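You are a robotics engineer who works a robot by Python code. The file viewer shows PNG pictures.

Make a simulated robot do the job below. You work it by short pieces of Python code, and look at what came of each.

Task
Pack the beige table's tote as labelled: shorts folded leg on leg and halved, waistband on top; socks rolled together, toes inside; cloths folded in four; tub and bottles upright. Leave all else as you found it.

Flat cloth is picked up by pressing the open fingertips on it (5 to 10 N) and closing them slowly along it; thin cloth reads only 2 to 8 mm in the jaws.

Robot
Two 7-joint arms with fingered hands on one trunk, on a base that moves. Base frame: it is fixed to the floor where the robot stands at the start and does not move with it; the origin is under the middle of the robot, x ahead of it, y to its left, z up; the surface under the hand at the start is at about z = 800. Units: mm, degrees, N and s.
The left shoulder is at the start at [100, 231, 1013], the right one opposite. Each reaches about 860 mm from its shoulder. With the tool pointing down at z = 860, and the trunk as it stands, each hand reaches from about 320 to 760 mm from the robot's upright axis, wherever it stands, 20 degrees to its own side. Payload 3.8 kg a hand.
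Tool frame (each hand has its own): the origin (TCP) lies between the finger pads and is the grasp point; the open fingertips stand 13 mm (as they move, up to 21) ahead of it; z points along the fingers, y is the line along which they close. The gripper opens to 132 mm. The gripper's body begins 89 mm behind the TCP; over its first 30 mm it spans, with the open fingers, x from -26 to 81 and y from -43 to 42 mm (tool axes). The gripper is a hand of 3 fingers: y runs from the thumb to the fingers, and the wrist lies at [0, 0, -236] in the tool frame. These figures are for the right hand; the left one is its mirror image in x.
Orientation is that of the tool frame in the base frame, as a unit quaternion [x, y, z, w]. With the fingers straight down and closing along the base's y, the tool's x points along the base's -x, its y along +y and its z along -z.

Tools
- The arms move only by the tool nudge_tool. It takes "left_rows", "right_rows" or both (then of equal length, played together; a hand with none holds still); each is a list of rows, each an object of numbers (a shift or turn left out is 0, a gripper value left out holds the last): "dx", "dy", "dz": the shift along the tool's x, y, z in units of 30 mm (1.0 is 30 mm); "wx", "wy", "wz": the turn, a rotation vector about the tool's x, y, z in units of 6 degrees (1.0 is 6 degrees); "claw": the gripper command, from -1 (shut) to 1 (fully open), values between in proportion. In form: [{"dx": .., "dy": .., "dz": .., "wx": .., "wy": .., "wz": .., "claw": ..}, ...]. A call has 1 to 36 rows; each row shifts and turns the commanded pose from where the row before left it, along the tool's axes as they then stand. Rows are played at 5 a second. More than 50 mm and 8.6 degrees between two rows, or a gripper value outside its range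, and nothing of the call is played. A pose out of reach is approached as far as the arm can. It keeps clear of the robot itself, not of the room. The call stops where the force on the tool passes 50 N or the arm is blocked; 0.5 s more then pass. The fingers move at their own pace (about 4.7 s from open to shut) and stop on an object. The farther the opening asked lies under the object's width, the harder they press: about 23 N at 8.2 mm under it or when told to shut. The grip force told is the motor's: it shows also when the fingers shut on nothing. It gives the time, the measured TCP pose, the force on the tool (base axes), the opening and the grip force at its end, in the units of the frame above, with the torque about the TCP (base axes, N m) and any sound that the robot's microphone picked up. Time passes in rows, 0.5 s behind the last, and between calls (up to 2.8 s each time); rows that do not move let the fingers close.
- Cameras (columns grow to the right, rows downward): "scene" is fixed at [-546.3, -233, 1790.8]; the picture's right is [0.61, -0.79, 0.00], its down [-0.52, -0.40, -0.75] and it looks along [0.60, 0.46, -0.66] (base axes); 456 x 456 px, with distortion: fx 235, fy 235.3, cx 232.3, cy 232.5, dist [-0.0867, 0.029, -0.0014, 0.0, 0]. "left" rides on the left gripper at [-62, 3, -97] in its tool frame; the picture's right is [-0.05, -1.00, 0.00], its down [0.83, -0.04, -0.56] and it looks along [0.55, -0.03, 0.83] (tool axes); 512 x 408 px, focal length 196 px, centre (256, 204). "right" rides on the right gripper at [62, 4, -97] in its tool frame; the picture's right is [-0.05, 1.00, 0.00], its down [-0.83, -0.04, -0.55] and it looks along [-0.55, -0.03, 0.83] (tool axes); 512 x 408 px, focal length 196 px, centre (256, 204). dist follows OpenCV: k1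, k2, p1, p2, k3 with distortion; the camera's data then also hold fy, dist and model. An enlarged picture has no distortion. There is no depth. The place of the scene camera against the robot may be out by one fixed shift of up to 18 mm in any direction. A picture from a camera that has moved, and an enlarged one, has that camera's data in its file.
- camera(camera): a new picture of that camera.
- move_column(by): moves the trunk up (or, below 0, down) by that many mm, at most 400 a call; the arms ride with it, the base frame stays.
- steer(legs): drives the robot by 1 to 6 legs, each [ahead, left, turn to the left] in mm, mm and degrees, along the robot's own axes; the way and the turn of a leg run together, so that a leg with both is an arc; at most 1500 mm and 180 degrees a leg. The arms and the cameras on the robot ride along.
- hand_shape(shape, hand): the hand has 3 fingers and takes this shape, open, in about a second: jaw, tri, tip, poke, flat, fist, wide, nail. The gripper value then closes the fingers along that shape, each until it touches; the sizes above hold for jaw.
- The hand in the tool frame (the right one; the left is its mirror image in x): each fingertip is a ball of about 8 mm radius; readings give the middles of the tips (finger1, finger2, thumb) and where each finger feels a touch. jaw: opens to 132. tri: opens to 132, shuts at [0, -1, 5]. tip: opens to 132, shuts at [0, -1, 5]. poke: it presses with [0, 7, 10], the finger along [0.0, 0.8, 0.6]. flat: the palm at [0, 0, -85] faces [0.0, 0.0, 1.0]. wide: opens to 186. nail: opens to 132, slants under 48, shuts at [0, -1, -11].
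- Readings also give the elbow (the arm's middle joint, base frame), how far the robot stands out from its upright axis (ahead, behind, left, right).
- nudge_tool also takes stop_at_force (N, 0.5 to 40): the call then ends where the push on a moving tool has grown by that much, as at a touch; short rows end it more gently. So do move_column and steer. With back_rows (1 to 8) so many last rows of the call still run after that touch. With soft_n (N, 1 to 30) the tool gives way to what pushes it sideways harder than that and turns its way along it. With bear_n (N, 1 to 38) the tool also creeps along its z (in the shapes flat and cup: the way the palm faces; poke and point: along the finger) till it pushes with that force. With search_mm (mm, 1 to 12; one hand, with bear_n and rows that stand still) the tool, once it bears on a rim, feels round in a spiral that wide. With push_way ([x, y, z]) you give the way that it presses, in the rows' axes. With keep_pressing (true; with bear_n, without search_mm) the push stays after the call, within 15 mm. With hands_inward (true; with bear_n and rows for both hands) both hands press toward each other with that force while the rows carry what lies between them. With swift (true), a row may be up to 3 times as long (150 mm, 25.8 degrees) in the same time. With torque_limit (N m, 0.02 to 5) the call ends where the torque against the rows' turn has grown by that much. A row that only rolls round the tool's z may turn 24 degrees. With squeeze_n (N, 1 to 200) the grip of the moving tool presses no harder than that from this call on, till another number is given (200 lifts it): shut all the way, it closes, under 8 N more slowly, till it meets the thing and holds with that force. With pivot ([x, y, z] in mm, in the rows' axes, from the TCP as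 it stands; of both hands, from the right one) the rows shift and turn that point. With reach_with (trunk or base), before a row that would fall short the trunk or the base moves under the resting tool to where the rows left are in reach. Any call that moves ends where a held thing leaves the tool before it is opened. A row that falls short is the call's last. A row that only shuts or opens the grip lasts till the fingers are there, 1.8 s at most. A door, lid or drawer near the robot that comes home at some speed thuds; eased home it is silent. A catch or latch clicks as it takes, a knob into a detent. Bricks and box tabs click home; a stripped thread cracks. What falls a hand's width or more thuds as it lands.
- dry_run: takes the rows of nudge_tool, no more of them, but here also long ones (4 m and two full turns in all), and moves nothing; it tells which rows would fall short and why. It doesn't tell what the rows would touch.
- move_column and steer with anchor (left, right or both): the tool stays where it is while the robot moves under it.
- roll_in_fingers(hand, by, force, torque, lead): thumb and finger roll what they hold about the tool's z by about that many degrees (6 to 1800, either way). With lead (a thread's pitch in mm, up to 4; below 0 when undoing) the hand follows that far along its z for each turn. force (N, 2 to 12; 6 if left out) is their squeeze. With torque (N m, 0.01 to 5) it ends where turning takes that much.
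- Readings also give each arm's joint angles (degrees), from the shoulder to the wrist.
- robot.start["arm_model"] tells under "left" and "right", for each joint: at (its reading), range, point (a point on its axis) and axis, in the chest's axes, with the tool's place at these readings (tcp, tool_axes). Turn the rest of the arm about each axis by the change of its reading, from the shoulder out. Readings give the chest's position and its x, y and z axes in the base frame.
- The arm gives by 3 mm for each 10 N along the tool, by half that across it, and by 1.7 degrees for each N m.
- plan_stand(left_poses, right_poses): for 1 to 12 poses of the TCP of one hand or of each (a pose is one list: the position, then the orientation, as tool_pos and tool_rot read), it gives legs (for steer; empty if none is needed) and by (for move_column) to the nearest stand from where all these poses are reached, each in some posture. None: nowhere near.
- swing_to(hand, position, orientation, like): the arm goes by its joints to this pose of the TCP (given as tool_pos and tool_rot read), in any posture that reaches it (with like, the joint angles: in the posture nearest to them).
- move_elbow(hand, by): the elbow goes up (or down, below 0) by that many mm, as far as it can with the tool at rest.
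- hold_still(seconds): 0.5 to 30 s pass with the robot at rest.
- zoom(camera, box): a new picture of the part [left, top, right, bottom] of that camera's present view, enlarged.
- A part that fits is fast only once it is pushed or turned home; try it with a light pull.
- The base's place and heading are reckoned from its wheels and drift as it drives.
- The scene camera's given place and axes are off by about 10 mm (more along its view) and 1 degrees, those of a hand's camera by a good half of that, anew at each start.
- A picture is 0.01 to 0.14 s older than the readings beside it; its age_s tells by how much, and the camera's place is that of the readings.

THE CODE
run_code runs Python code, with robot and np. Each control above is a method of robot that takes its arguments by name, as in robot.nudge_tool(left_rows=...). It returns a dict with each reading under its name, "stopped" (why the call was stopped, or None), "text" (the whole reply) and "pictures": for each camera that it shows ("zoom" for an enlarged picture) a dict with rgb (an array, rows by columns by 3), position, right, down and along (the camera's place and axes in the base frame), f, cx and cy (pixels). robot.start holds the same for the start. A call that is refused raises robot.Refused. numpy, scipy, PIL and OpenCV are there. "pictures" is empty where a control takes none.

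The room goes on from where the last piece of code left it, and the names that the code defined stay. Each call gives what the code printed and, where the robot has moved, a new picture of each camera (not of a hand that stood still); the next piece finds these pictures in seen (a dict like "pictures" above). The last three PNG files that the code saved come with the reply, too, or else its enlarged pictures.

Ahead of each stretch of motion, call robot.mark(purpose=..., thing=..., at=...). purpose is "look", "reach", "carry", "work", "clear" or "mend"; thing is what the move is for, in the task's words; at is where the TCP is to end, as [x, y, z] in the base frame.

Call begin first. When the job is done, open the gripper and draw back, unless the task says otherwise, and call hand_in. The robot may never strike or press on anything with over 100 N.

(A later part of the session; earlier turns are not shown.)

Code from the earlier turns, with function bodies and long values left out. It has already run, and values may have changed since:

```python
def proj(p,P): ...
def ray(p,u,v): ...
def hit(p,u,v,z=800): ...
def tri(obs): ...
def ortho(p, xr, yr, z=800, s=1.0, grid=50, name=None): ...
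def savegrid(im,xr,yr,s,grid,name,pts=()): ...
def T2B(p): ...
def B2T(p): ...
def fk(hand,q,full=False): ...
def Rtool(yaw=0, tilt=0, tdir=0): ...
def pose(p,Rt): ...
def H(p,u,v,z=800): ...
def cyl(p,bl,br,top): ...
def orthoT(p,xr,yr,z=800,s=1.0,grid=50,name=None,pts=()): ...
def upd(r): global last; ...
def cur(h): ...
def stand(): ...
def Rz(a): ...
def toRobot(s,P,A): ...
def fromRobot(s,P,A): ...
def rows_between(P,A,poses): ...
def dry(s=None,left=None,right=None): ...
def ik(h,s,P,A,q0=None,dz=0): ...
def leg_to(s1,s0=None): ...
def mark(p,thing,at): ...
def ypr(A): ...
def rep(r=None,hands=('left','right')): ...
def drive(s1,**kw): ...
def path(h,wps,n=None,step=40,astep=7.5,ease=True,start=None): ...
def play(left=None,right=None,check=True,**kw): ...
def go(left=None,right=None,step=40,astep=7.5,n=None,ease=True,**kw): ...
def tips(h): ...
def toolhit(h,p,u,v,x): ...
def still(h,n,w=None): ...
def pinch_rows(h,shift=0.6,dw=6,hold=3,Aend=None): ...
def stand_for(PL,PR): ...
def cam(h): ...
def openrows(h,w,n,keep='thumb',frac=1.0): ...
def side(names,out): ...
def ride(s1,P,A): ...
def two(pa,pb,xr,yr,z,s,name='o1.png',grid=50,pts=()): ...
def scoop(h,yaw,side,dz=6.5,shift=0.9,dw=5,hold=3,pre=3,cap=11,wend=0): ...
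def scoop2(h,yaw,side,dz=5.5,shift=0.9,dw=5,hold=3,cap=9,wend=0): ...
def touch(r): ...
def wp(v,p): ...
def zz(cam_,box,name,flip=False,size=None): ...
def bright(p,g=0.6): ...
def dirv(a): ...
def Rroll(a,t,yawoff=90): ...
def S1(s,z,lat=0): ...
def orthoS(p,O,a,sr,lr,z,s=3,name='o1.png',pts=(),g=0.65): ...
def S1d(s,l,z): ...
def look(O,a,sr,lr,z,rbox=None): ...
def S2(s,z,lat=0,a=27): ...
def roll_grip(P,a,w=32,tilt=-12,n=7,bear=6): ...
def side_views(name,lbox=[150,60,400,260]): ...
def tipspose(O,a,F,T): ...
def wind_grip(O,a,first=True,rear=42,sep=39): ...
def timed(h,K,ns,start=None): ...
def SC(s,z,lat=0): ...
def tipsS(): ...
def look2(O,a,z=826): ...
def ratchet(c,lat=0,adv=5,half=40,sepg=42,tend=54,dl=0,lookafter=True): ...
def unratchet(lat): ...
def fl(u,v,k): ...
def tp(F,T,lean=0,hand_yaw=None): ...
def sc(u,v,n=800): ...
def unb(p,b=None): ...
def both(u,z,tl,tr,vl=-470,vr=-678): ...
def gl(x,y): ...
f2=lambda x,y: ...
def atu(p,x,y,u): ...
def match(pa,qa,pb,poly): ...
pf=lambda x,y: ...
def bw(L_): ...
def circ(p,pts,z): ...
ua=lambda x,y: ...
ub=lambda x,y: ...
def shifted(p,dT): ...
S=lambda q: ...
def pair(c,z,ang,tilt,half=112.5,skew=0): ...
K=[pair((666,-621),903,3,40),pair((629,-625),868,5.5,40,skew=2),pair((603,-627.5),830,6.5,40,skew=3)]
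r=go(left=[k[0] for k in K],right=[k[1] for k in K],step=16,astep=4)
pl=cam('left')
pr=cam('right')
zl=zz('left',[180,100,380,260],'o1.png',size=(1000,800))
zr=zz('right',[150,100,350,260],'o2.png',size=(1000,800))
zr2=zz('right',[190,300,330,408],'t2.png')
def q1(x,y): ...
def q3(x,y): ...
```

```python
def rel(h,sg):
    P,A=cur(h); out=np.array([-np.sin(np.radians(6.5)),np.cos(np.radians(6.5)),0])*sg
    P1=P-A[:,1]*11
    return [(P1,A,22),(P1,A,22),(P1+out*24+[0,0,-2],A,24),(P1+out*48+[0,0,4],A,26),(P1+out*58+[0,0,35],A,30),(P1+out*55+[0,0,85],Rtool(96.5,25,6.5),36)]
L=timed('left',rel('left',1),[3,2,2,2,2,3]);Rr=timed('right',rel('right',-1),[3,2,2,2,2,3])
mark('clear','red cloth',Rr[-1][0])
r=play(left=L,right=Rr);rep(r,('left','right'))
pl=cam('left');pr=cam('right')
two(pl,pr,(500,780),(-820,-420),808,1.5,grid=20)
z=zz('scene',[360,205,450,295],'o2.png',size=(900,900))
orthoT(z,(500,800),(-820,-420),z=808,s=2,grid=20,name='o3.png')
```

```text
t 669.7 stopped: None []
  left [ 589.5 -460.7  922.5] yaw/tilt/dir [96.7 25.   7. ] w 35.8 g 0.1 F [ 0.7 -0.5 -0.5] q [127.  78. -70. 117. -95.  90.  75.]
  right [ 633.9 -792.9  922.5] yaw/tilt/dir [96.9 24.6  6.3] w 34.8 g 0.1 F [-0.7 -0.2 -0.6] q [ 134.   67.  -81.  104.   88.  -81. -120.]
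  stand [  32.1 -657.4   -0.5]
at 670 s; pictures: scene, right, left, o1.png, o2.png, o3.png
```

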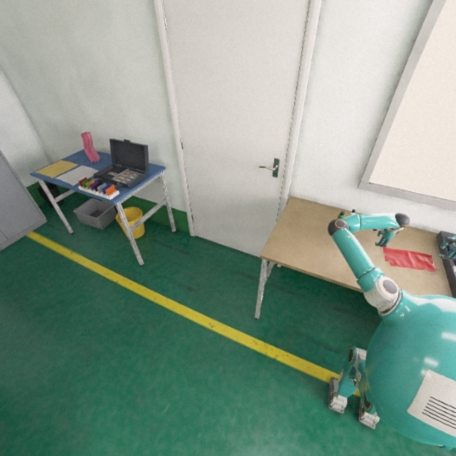

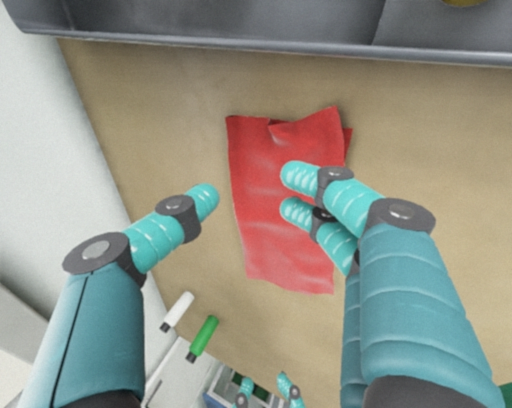

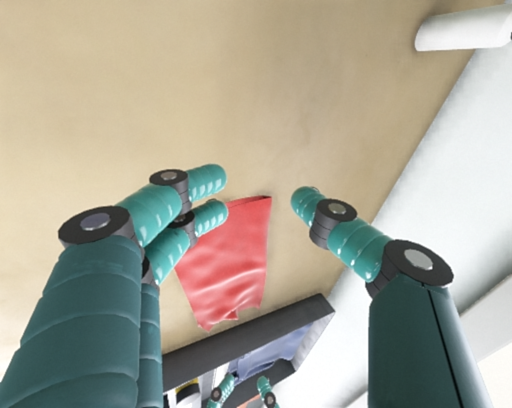

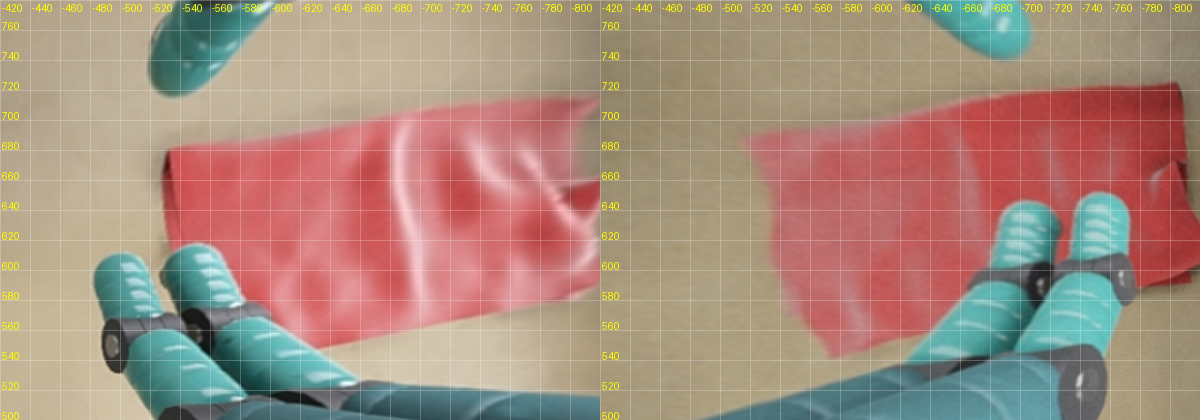

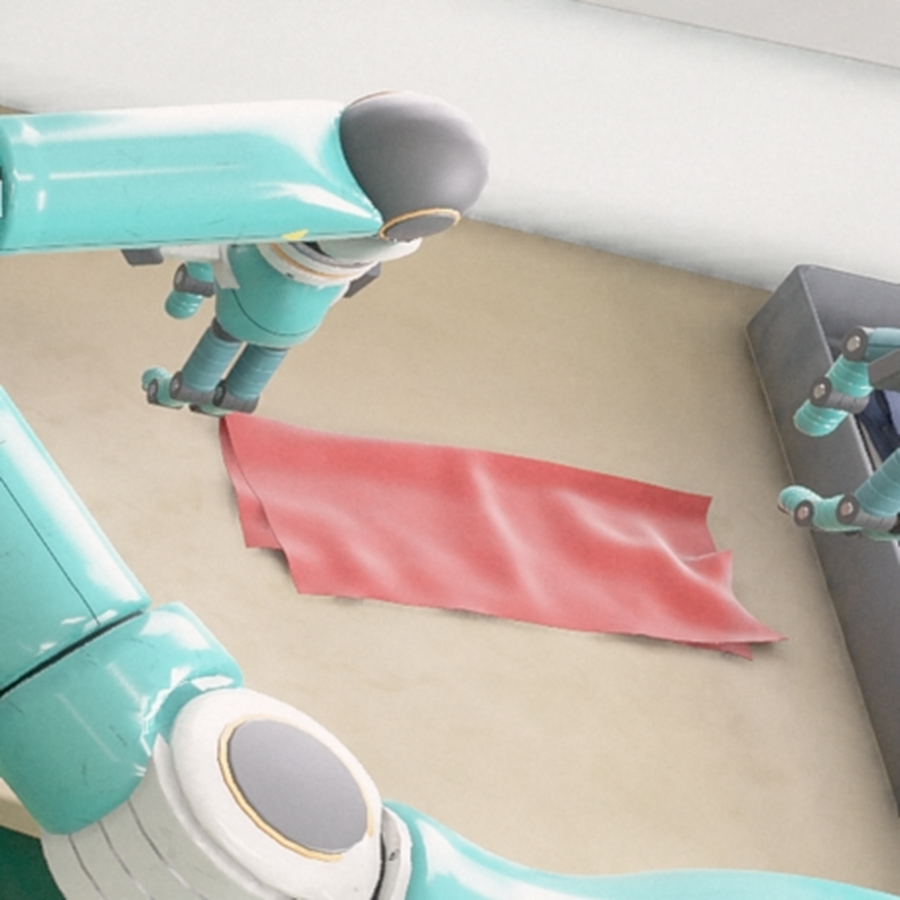

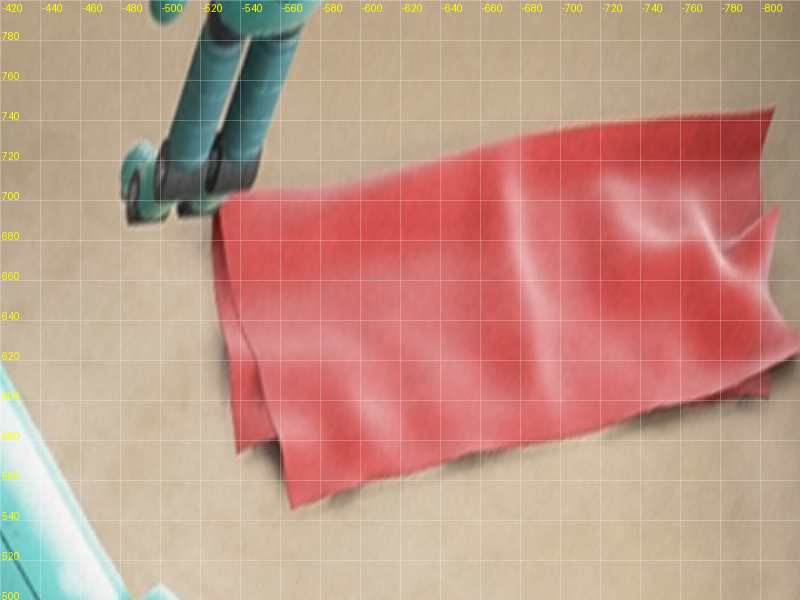

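```python
zr=zz('right',[210,85,380,220],'o1.png',size=(1000,800));zl=zz('left',[150,180,350,340],'o2.png',size=(1000,800))
z=zz('scene',[405,240,445,280],'o3.png',size=(900,900))
```

```text
at 670 s; pictures: o1.png, o2.png, o3.png
```

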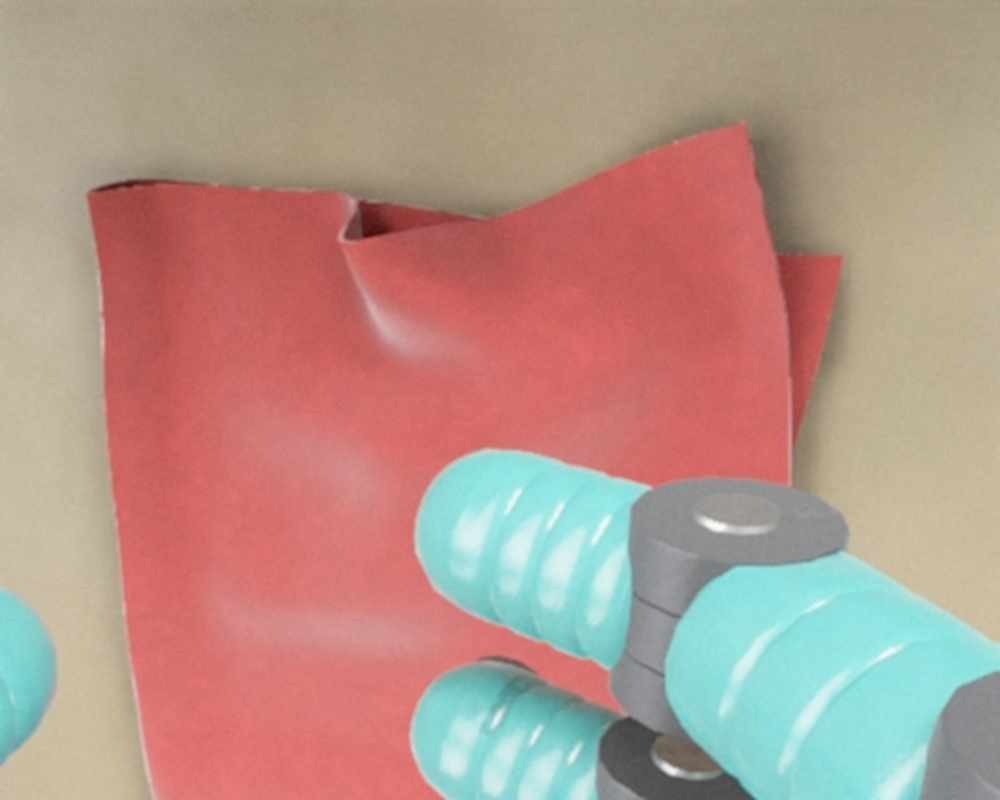

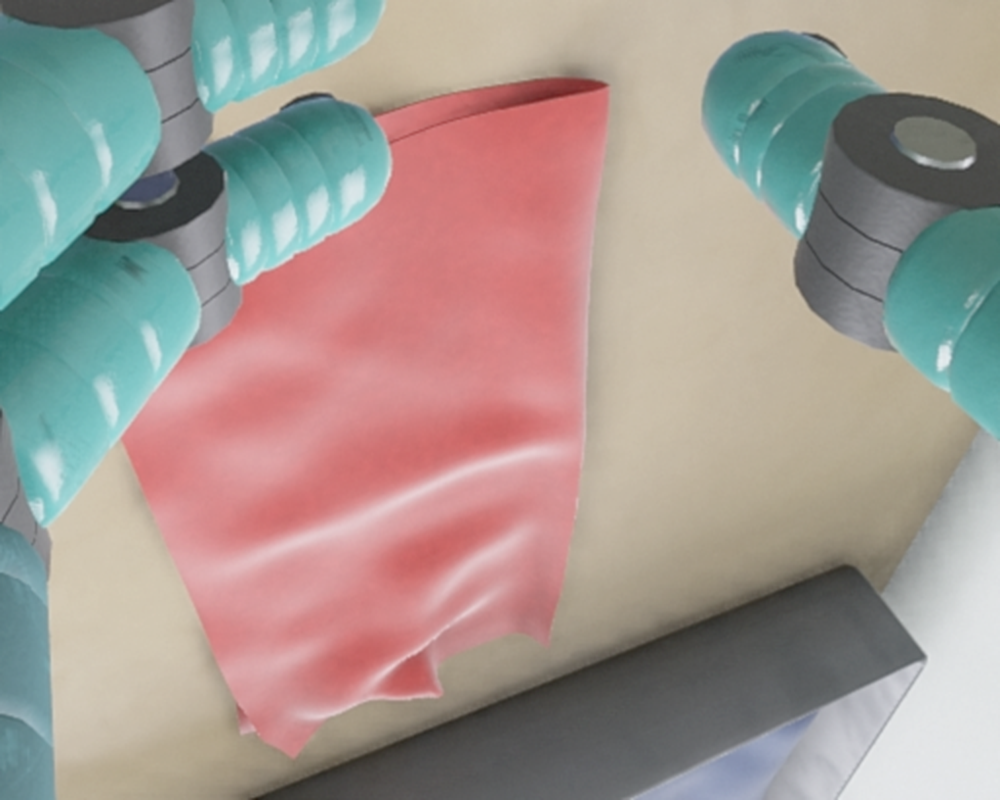

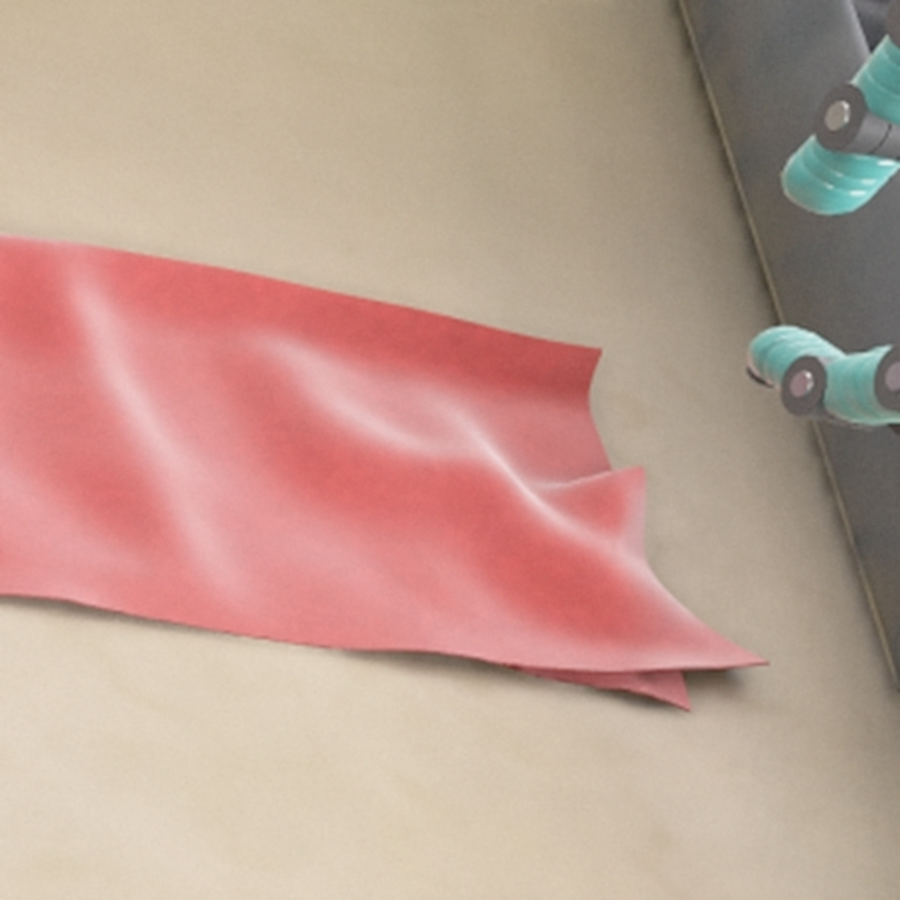

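```python
P=np.array([556,-586,860.]);A=Rtool(103,0,0)
print(dry(None,left=[(P,A),(P-[0,0,44],A),(np.array([600,-550,880.]),Rtool(96,0,0))]))
mark('mend','red cloth',P)
r=go(left=[(P+[8,30,30],Rtool(101,6,6),28),(P,A,26)],step=32);rep(r,('left',))
pl=cam('left')
orthoT(pl,(490,710),(-690,-490),z=806,s=4,grid=10,name='o1.png')
zl=zz('left',[130,70,380,270],'o2.png',size=(1000,800))
print(tips('left'))
```

```text
every row is in reach
left fingertips at the last pose, as now bent (base frame): [[675.0, -406.0, 874.0], [683.0, -429.0, 874.0], [729.0, -401.0, 875.0]]
t 671.4 stopped: None []
  left [ 555.5 -585.4  859.2] yaw/tilt/dir [ 103.3    0.3 -179.5] w 25.8 g 0.0 F [ 0.4 -0.5  0. ] q [126.  55. -74.  97. -79.  95.  85.]
  stand [  32.1 -657.4   -0.5]
[array([ 532.5, -578.6,  854.1]), array([ 538.8, -601.6,  854.6]), array([ 577.2, -580.6,  855.4])]
at 671 s; pictures: scene, left, o1.png, o2.png
```

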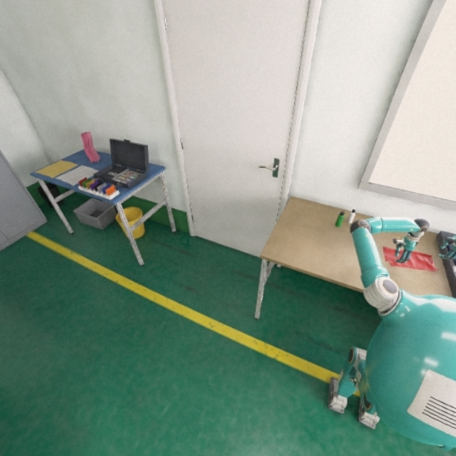

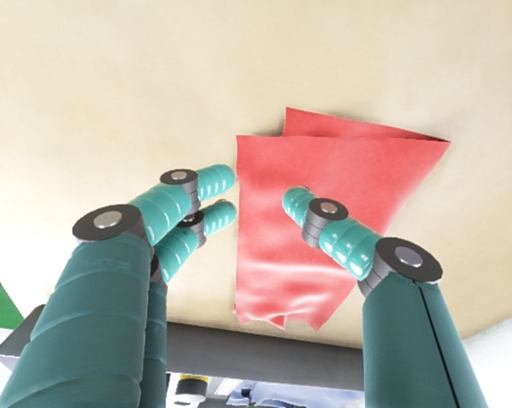

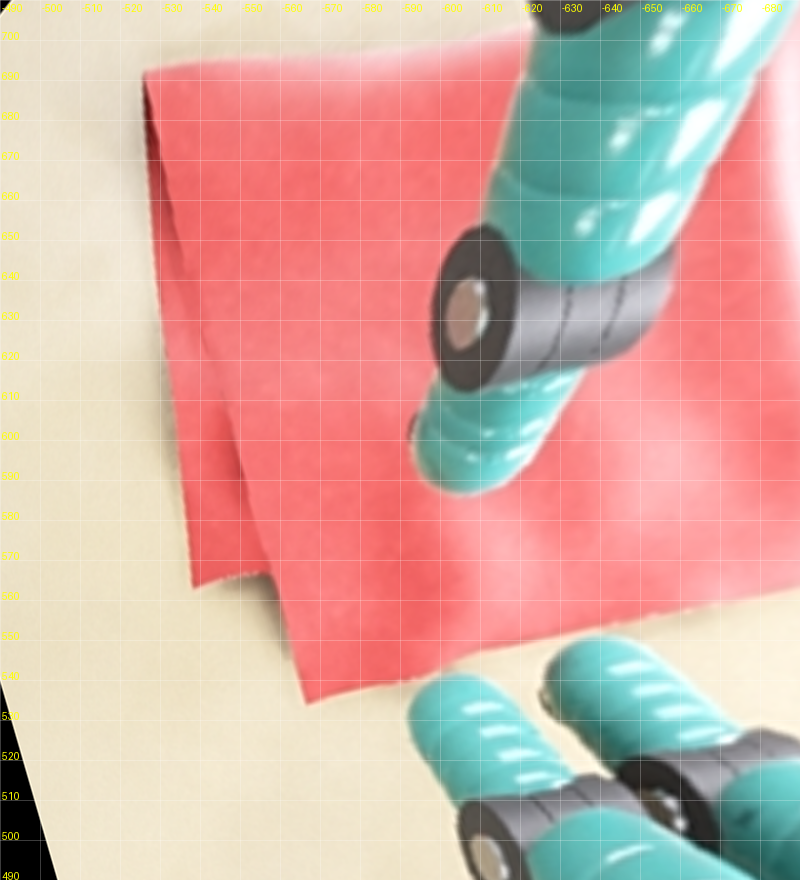

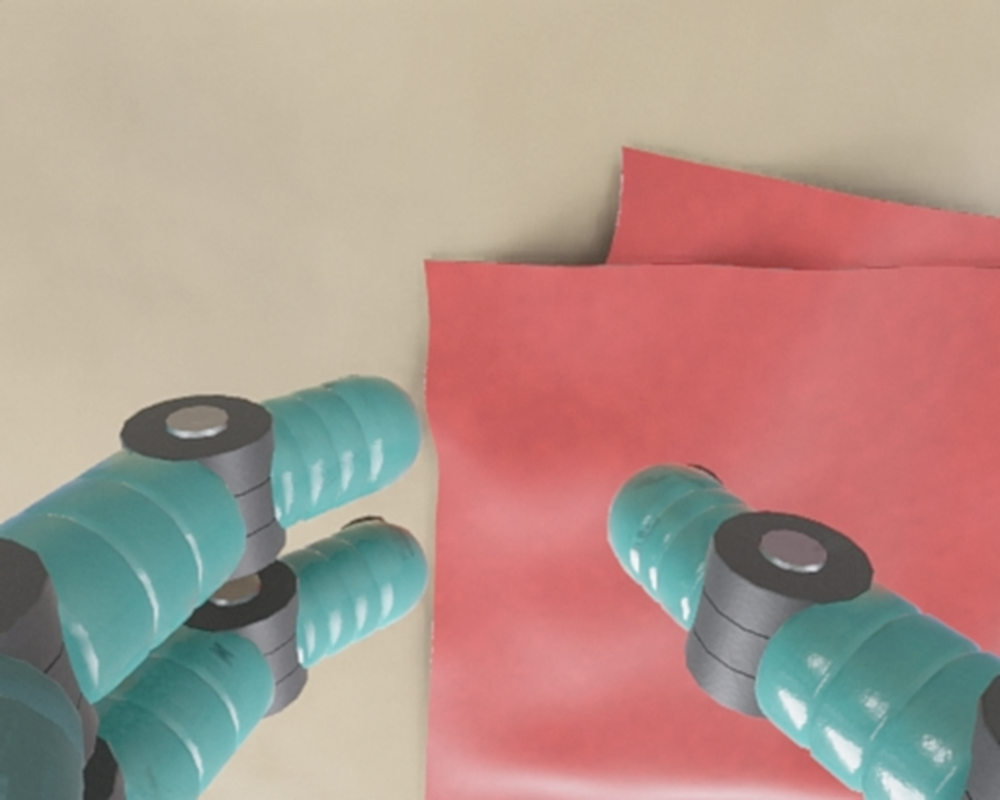

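```python
P=np.array([568,-583,821.]);A=Rtool(103,0,0)
r=go(left=[(P+[0,0,10],A,30),(P,A,30)],step=14)
r=play(left=still('left',4,30)+pinch_rows('left',shift=1.0,dw=3.75,hold=4),bear_n=7.5);rep(r,('left',))
zl=zz('left',[160,110,360,270],'o2.png',size=(1000,800))
pr=cam('right');zr=zz('right',[220,230,380,358],'o1.png',size=(1000,800))
```

```text
t 676.2 stopped: None []
  left [ 583.  -580.7  814.7] yaw/tilt/dir [102.7   0.3  18.6] w 8.6 g 22.9 F [-0.9 -1.7  7.5] q [122.  53. -75.  93. -84.  91.  80.]
  stand [  32.2 -657.5   -0.5]
at 676 s; pictures: scene, left, o2.png, o1.png
```

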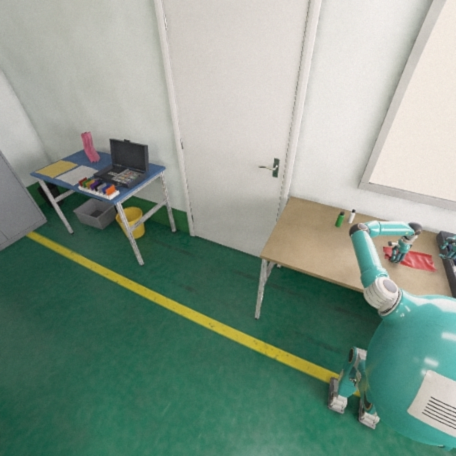

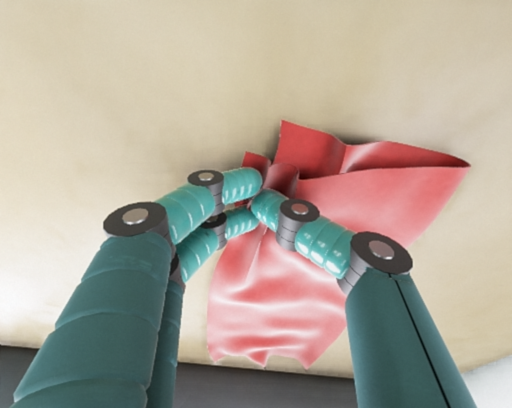

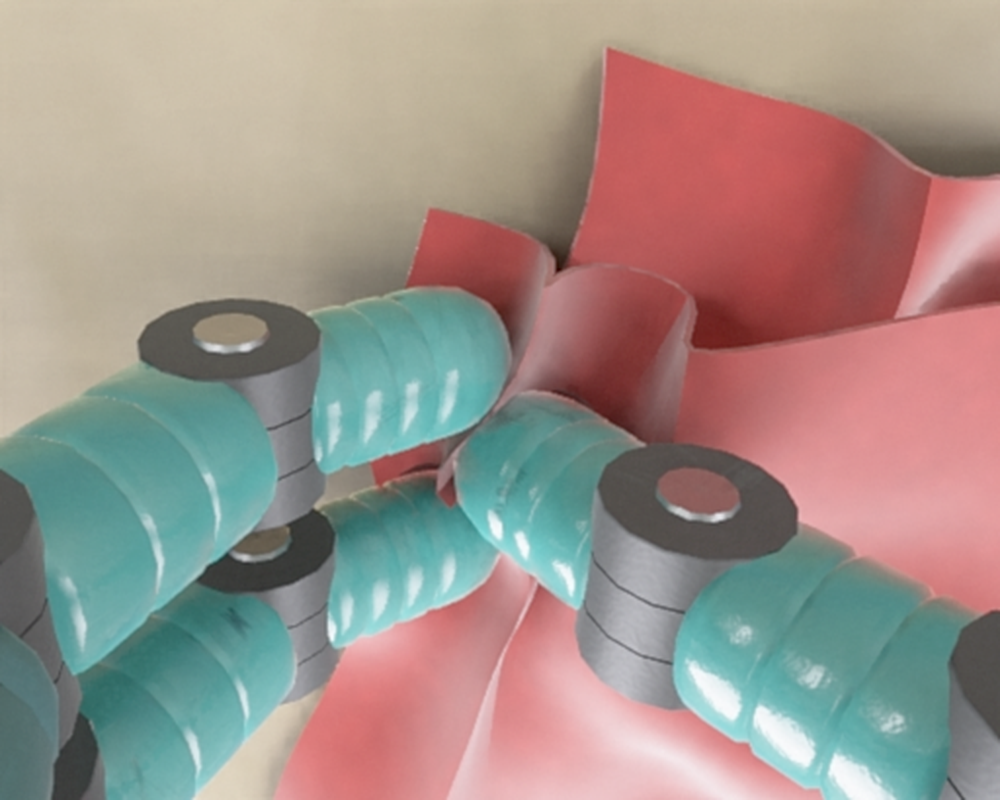

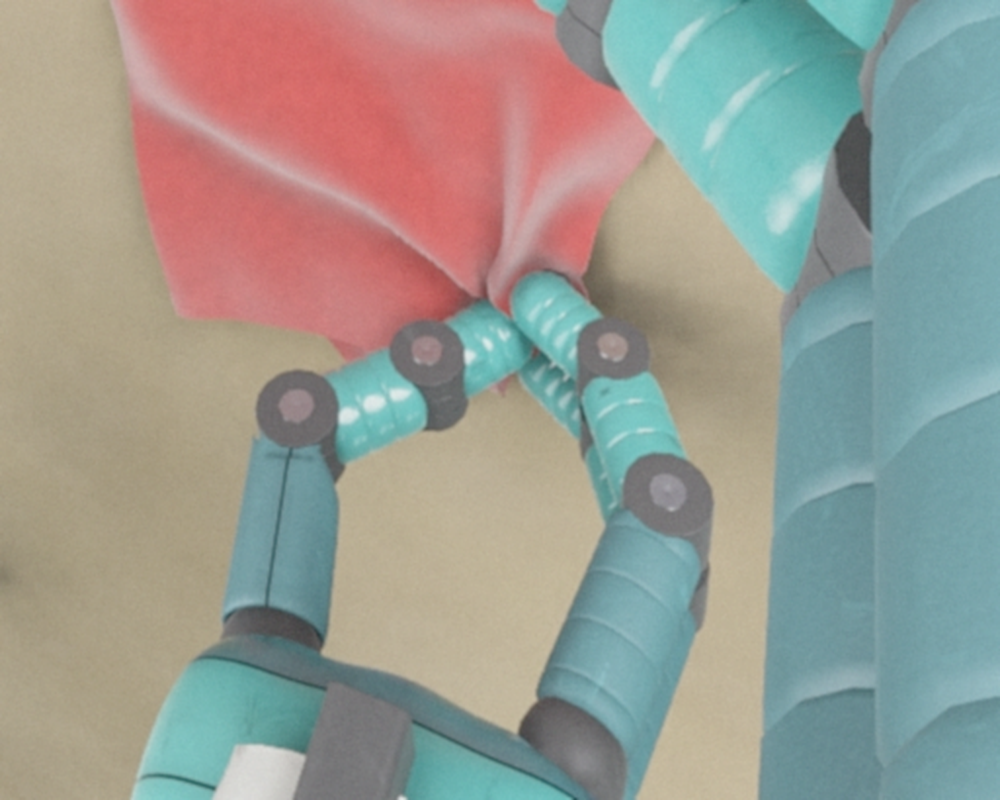

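```python
r=go(left=[(np.array([585,-579,835.]),Rtool(103,0,0),0),(np.array([592,-572,856.]),Rtool(101,0,0),0)],step=10);rep(r,('left',))
zl=zz('left',[160,100,500,370],'o2.png',size=(1000,800))
pr=cam('right');zr=zz('right',[190,90,430,390],'o1.png',size=(1000,800))
z=zz('scene',[375,225,445,285],'o3.png',size=(900,900))
```

```text
t 677.7 stopped: None []
  left [ 592.4 -571.1  851.9] yaw/tilt/dir [ 101.4    0.2 -135.5] w 4.6 g 23.1 F [ 0.6 -0.6 -0.7] q [124.  54. -74.  90. -81.  95.  76.]
  stand [  32.1 -657.5   -0.5]
at 678 s; pictures: scene, left, o2.png, o1.png, o3.png
```

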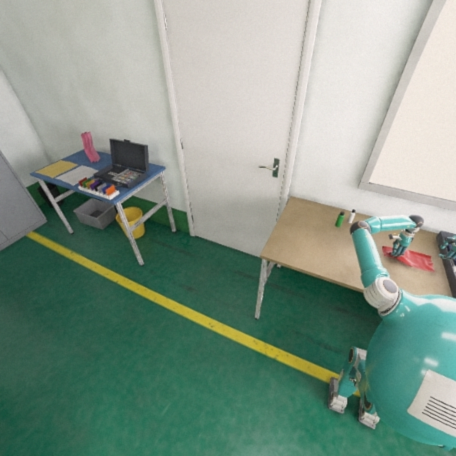

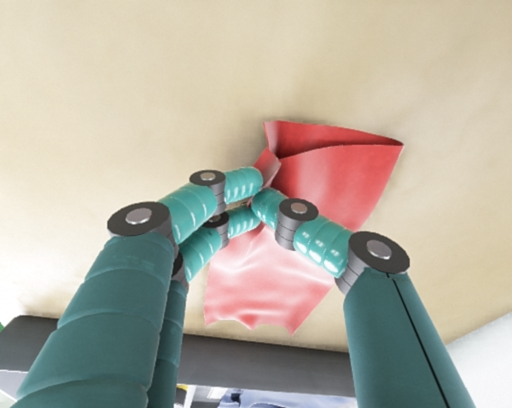

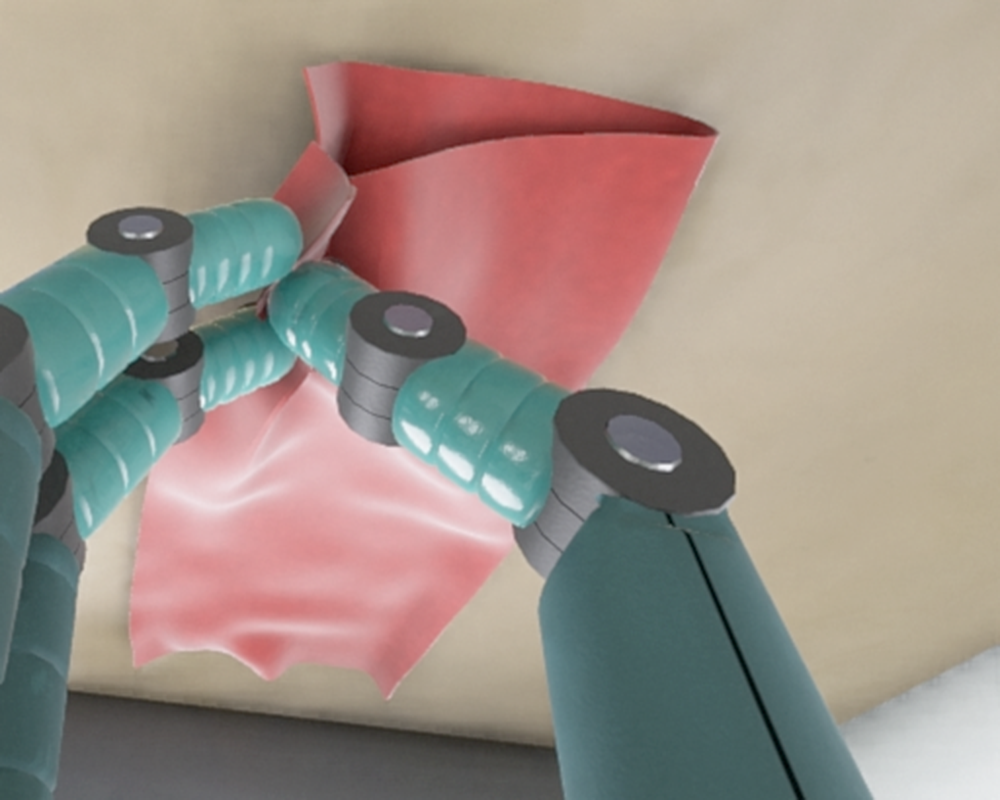

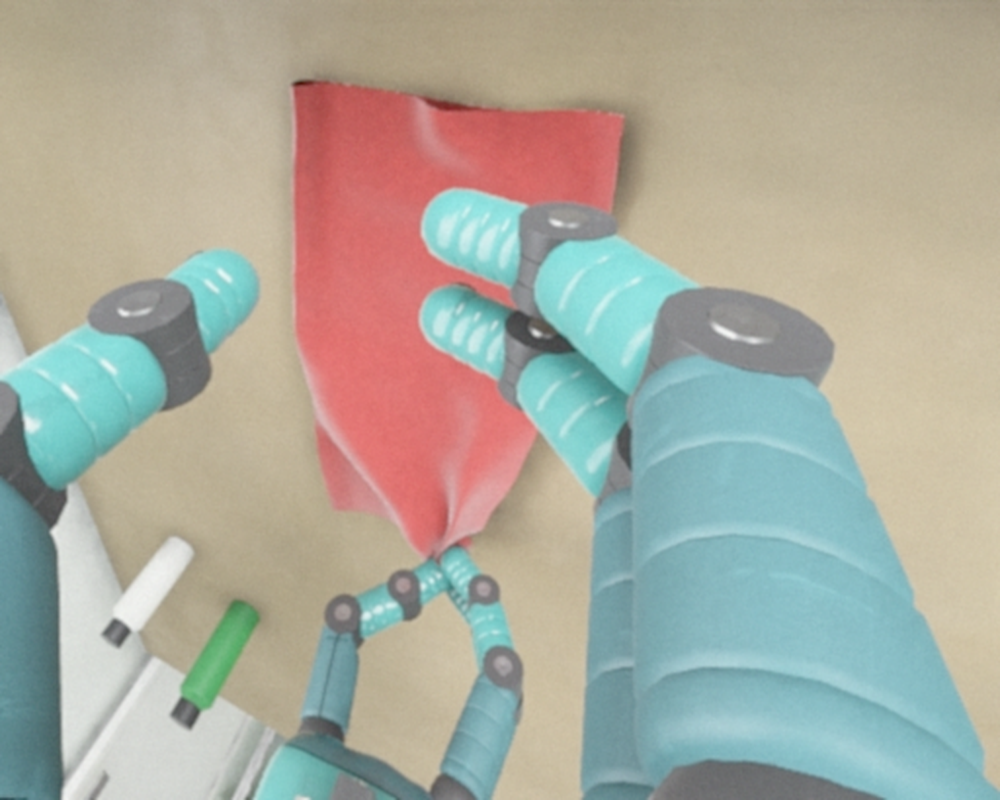

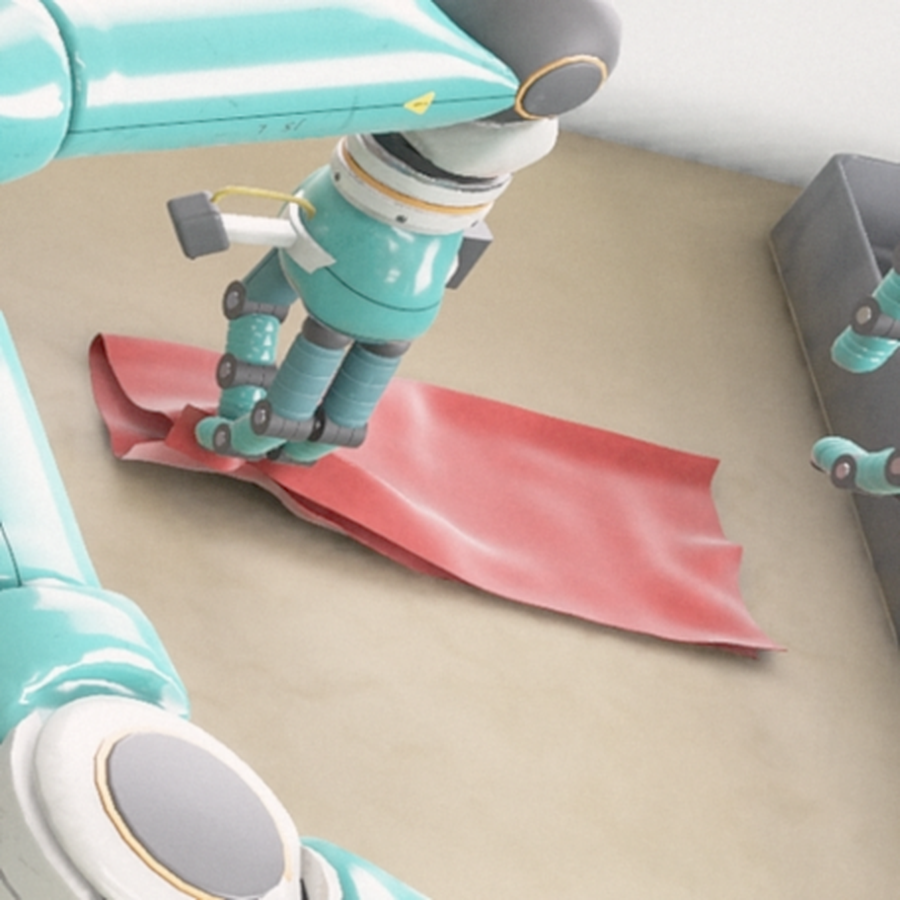

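```python
orthoT(z,(520,780),(-860,-480),z=806,s=2.5,grid=20,name='o1.png')
zr=zz('right',[220,90,380,218],'o2.png',size=(1000,800))
orthoT(pr,(520,780),(-860,-480),z=806,s=2.5,grid=20,name='t1.png')
z2=zz('scene',[380,240,415,275],'o3.png',size=(900,900))
for p in [(385,172),(835,215)]: pass
```

```text
at 678 s; pictures: o2.png, t1.png, o3.png
```

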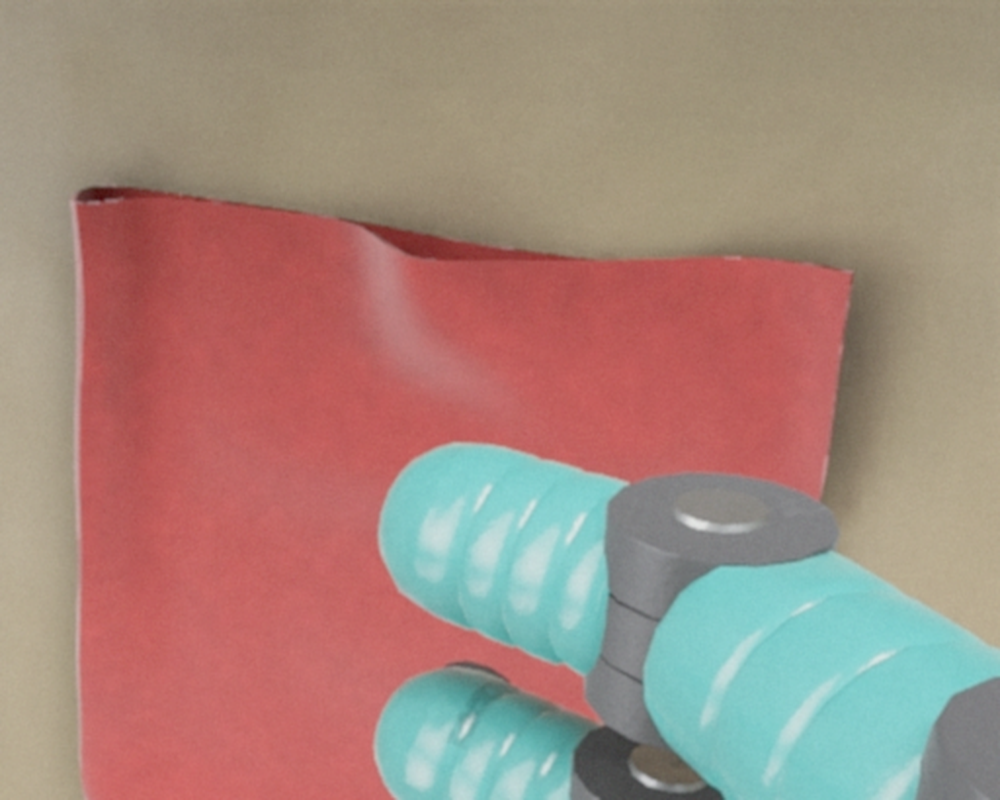

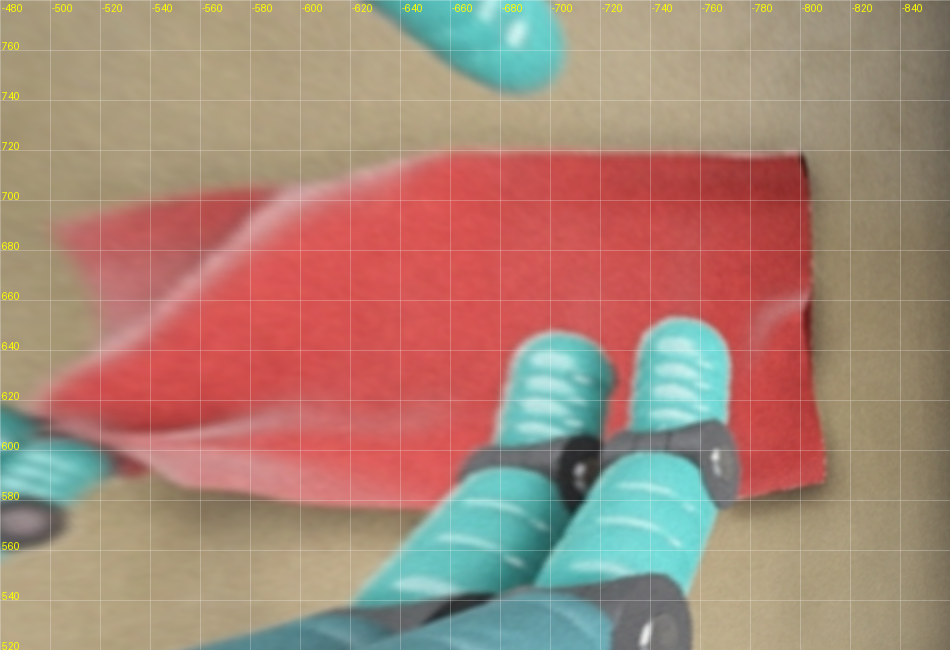

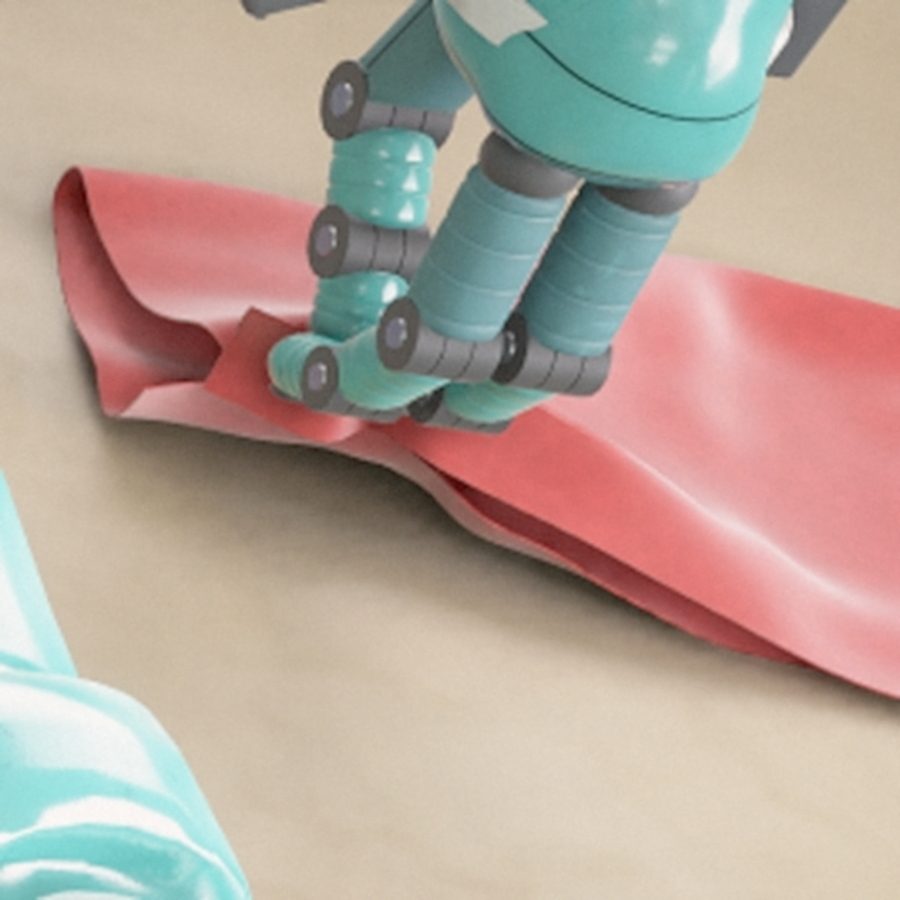

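```python
P=np.array([624,-778,823.]);A=Rtool(92,0,0)
mark('mend','red cloth',P)
r=go(left=[(np.array([579,-574,834.]),Rtool(98,0,0),0)],right=[(P+[2,-3,40],Rtool(93,6,0),32),(P,A,30)],step=22)
r=play(right=still('right',4,30),bear_n=9,keep_pressing=True);rep(r,('left','right'))
zl=zz('left',[160,100,500,370],'o2.png',size=(1000,800))
zr=zz('right',[130,90,430,408],'o1.png',size=(1000,800))
z=zz('scene',[375,225,445,285],'o3.png',size=(900,900))
```

```text
t 680.6 stopped: None []
  left [ 578.7 -574.   834.7] yaw/tilt/dir [97.9  0.   0. ] w 4.6 g 22.9 F [ 0.7 -0.6 -0.4] q [122.  54. -74.  94. -82.  93.  75.]
  right [ 623.9 -777.   816.3] yaw/tilt/dir [ 91.7   0.3 -23.8] w 30.8 g 0.1 F [-1.2 -1.3  9.1] q [ 126.   54.  -84.   83.  101.  -87. -125.]
  stand [  32.1 -657.5   -0.5]
at 681 s; pictures: scene, right, left, o2.png, o1.png, o3.png
```

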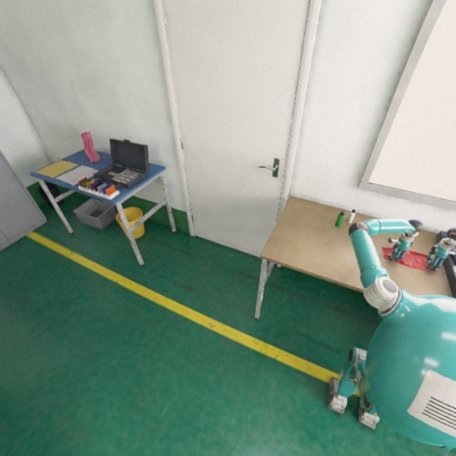

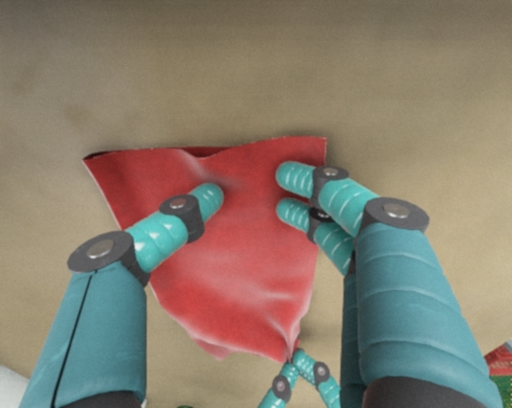

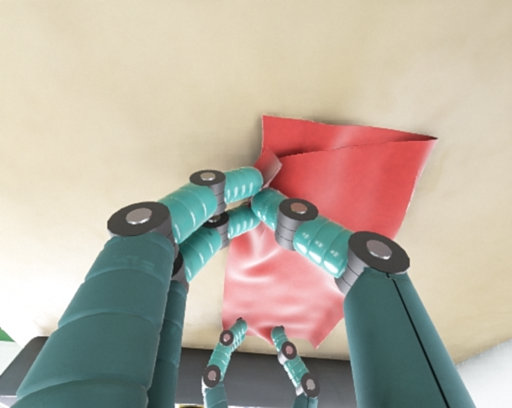

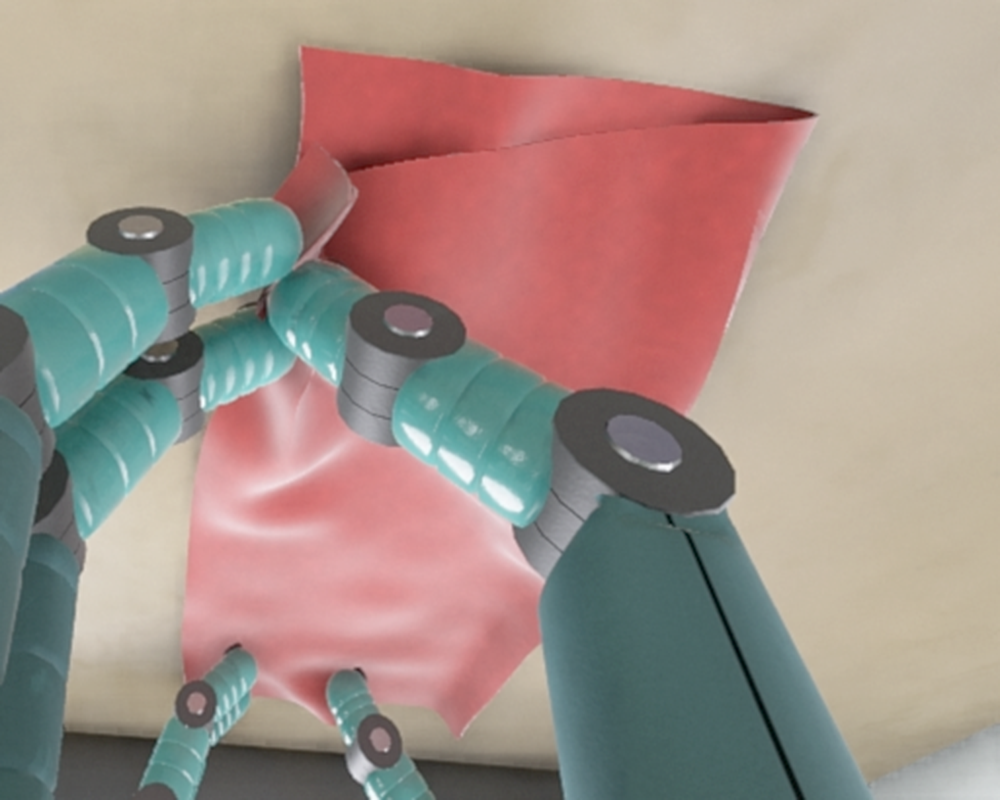

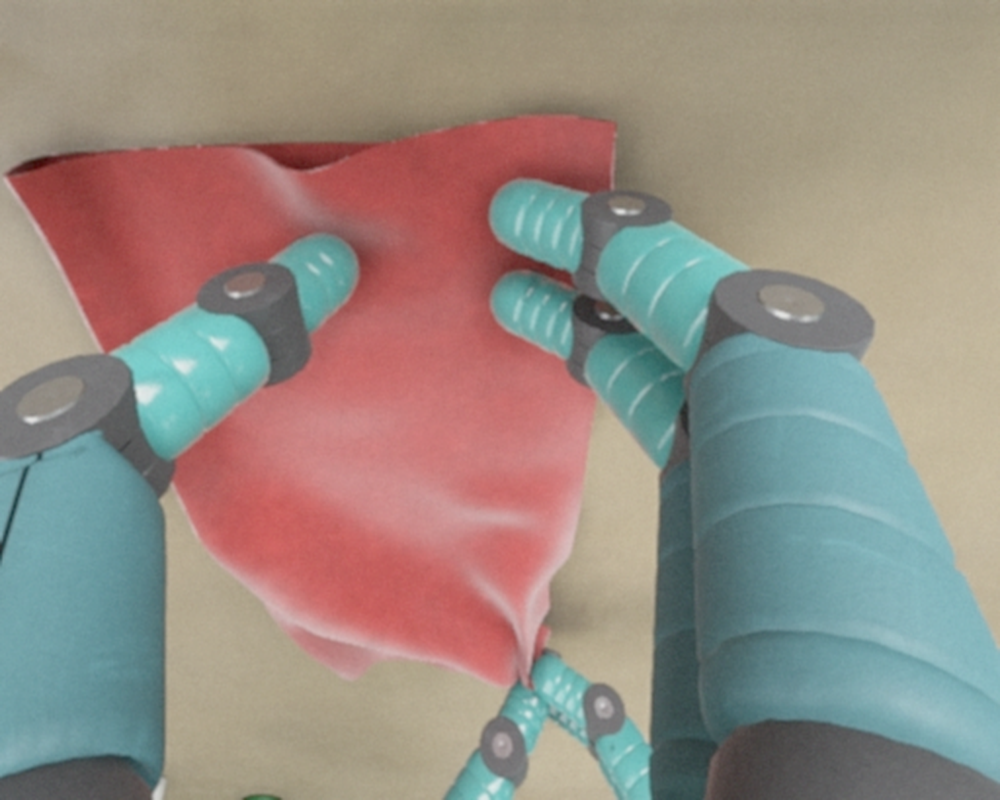

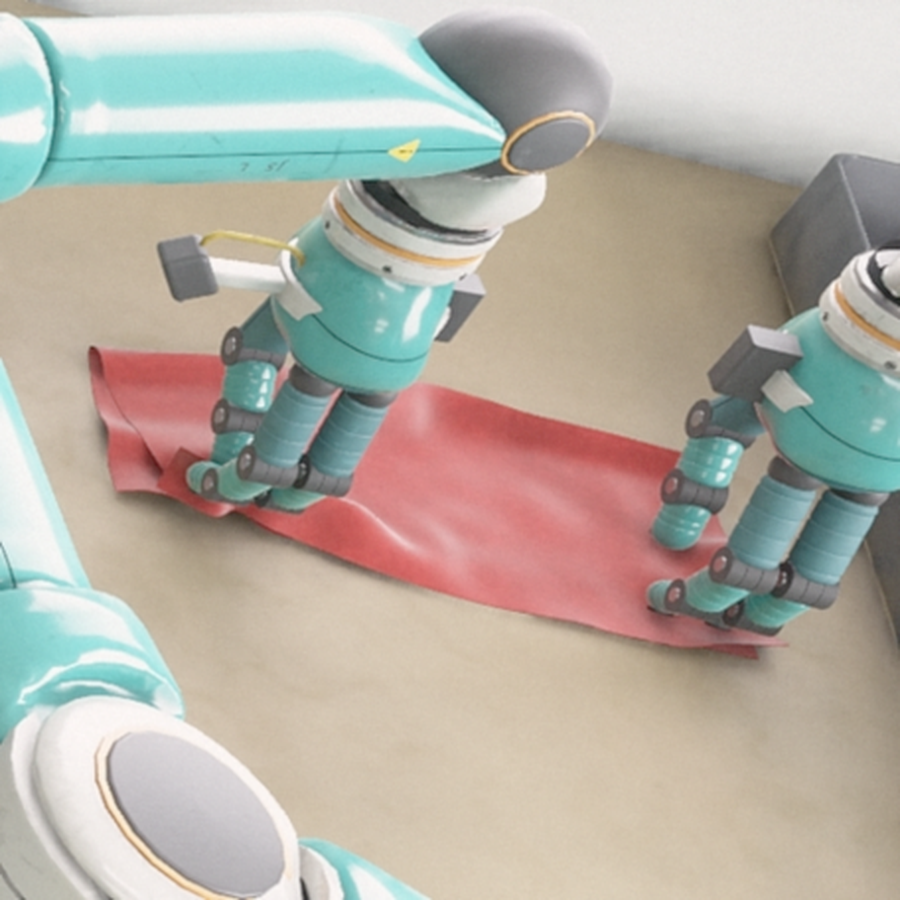

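```python
A=Rtool(96,0,0)
r=play(left=still('left',1,0)+timed('left',[(np.array([580,-549,836.]),A,0)],[6]),squeeze_n=4,stop_at_force=5);rep(r,('left','right'))
zl=zz('left',[160,100,500,370],'o2.png',size=(1000,800))
zr=zz('right',[130,190,430,408],'o1.png',size=(1000,800))
z=zz('scene',[375,225,445,285],'o3.png',size=(900,900))
```

```text
t 682.5 stopped: None []
  left [ 579.6 -550.1  835.3] yaw/tilt/dir [ 95.7   0.2 -48.3] w 1.0 g 3.8 F [ 1.7 -4.2 -0.9] q [121.  58. -73.  96. -82.  93.  71.]
  right [ 623.8 -775.7  816.4] yaw/tilt/dir [91.7  0.3 39.7] w 30.4 g 0.0 F [-1.6  1.6  8.3] q [ 126.   54.  -84.   83.  101.  -87. -125.]
  stand [  32.1 -657.4   -0.5]
at 683 s; pictures: scene, left, o2.png, o1.png, o3.png
```

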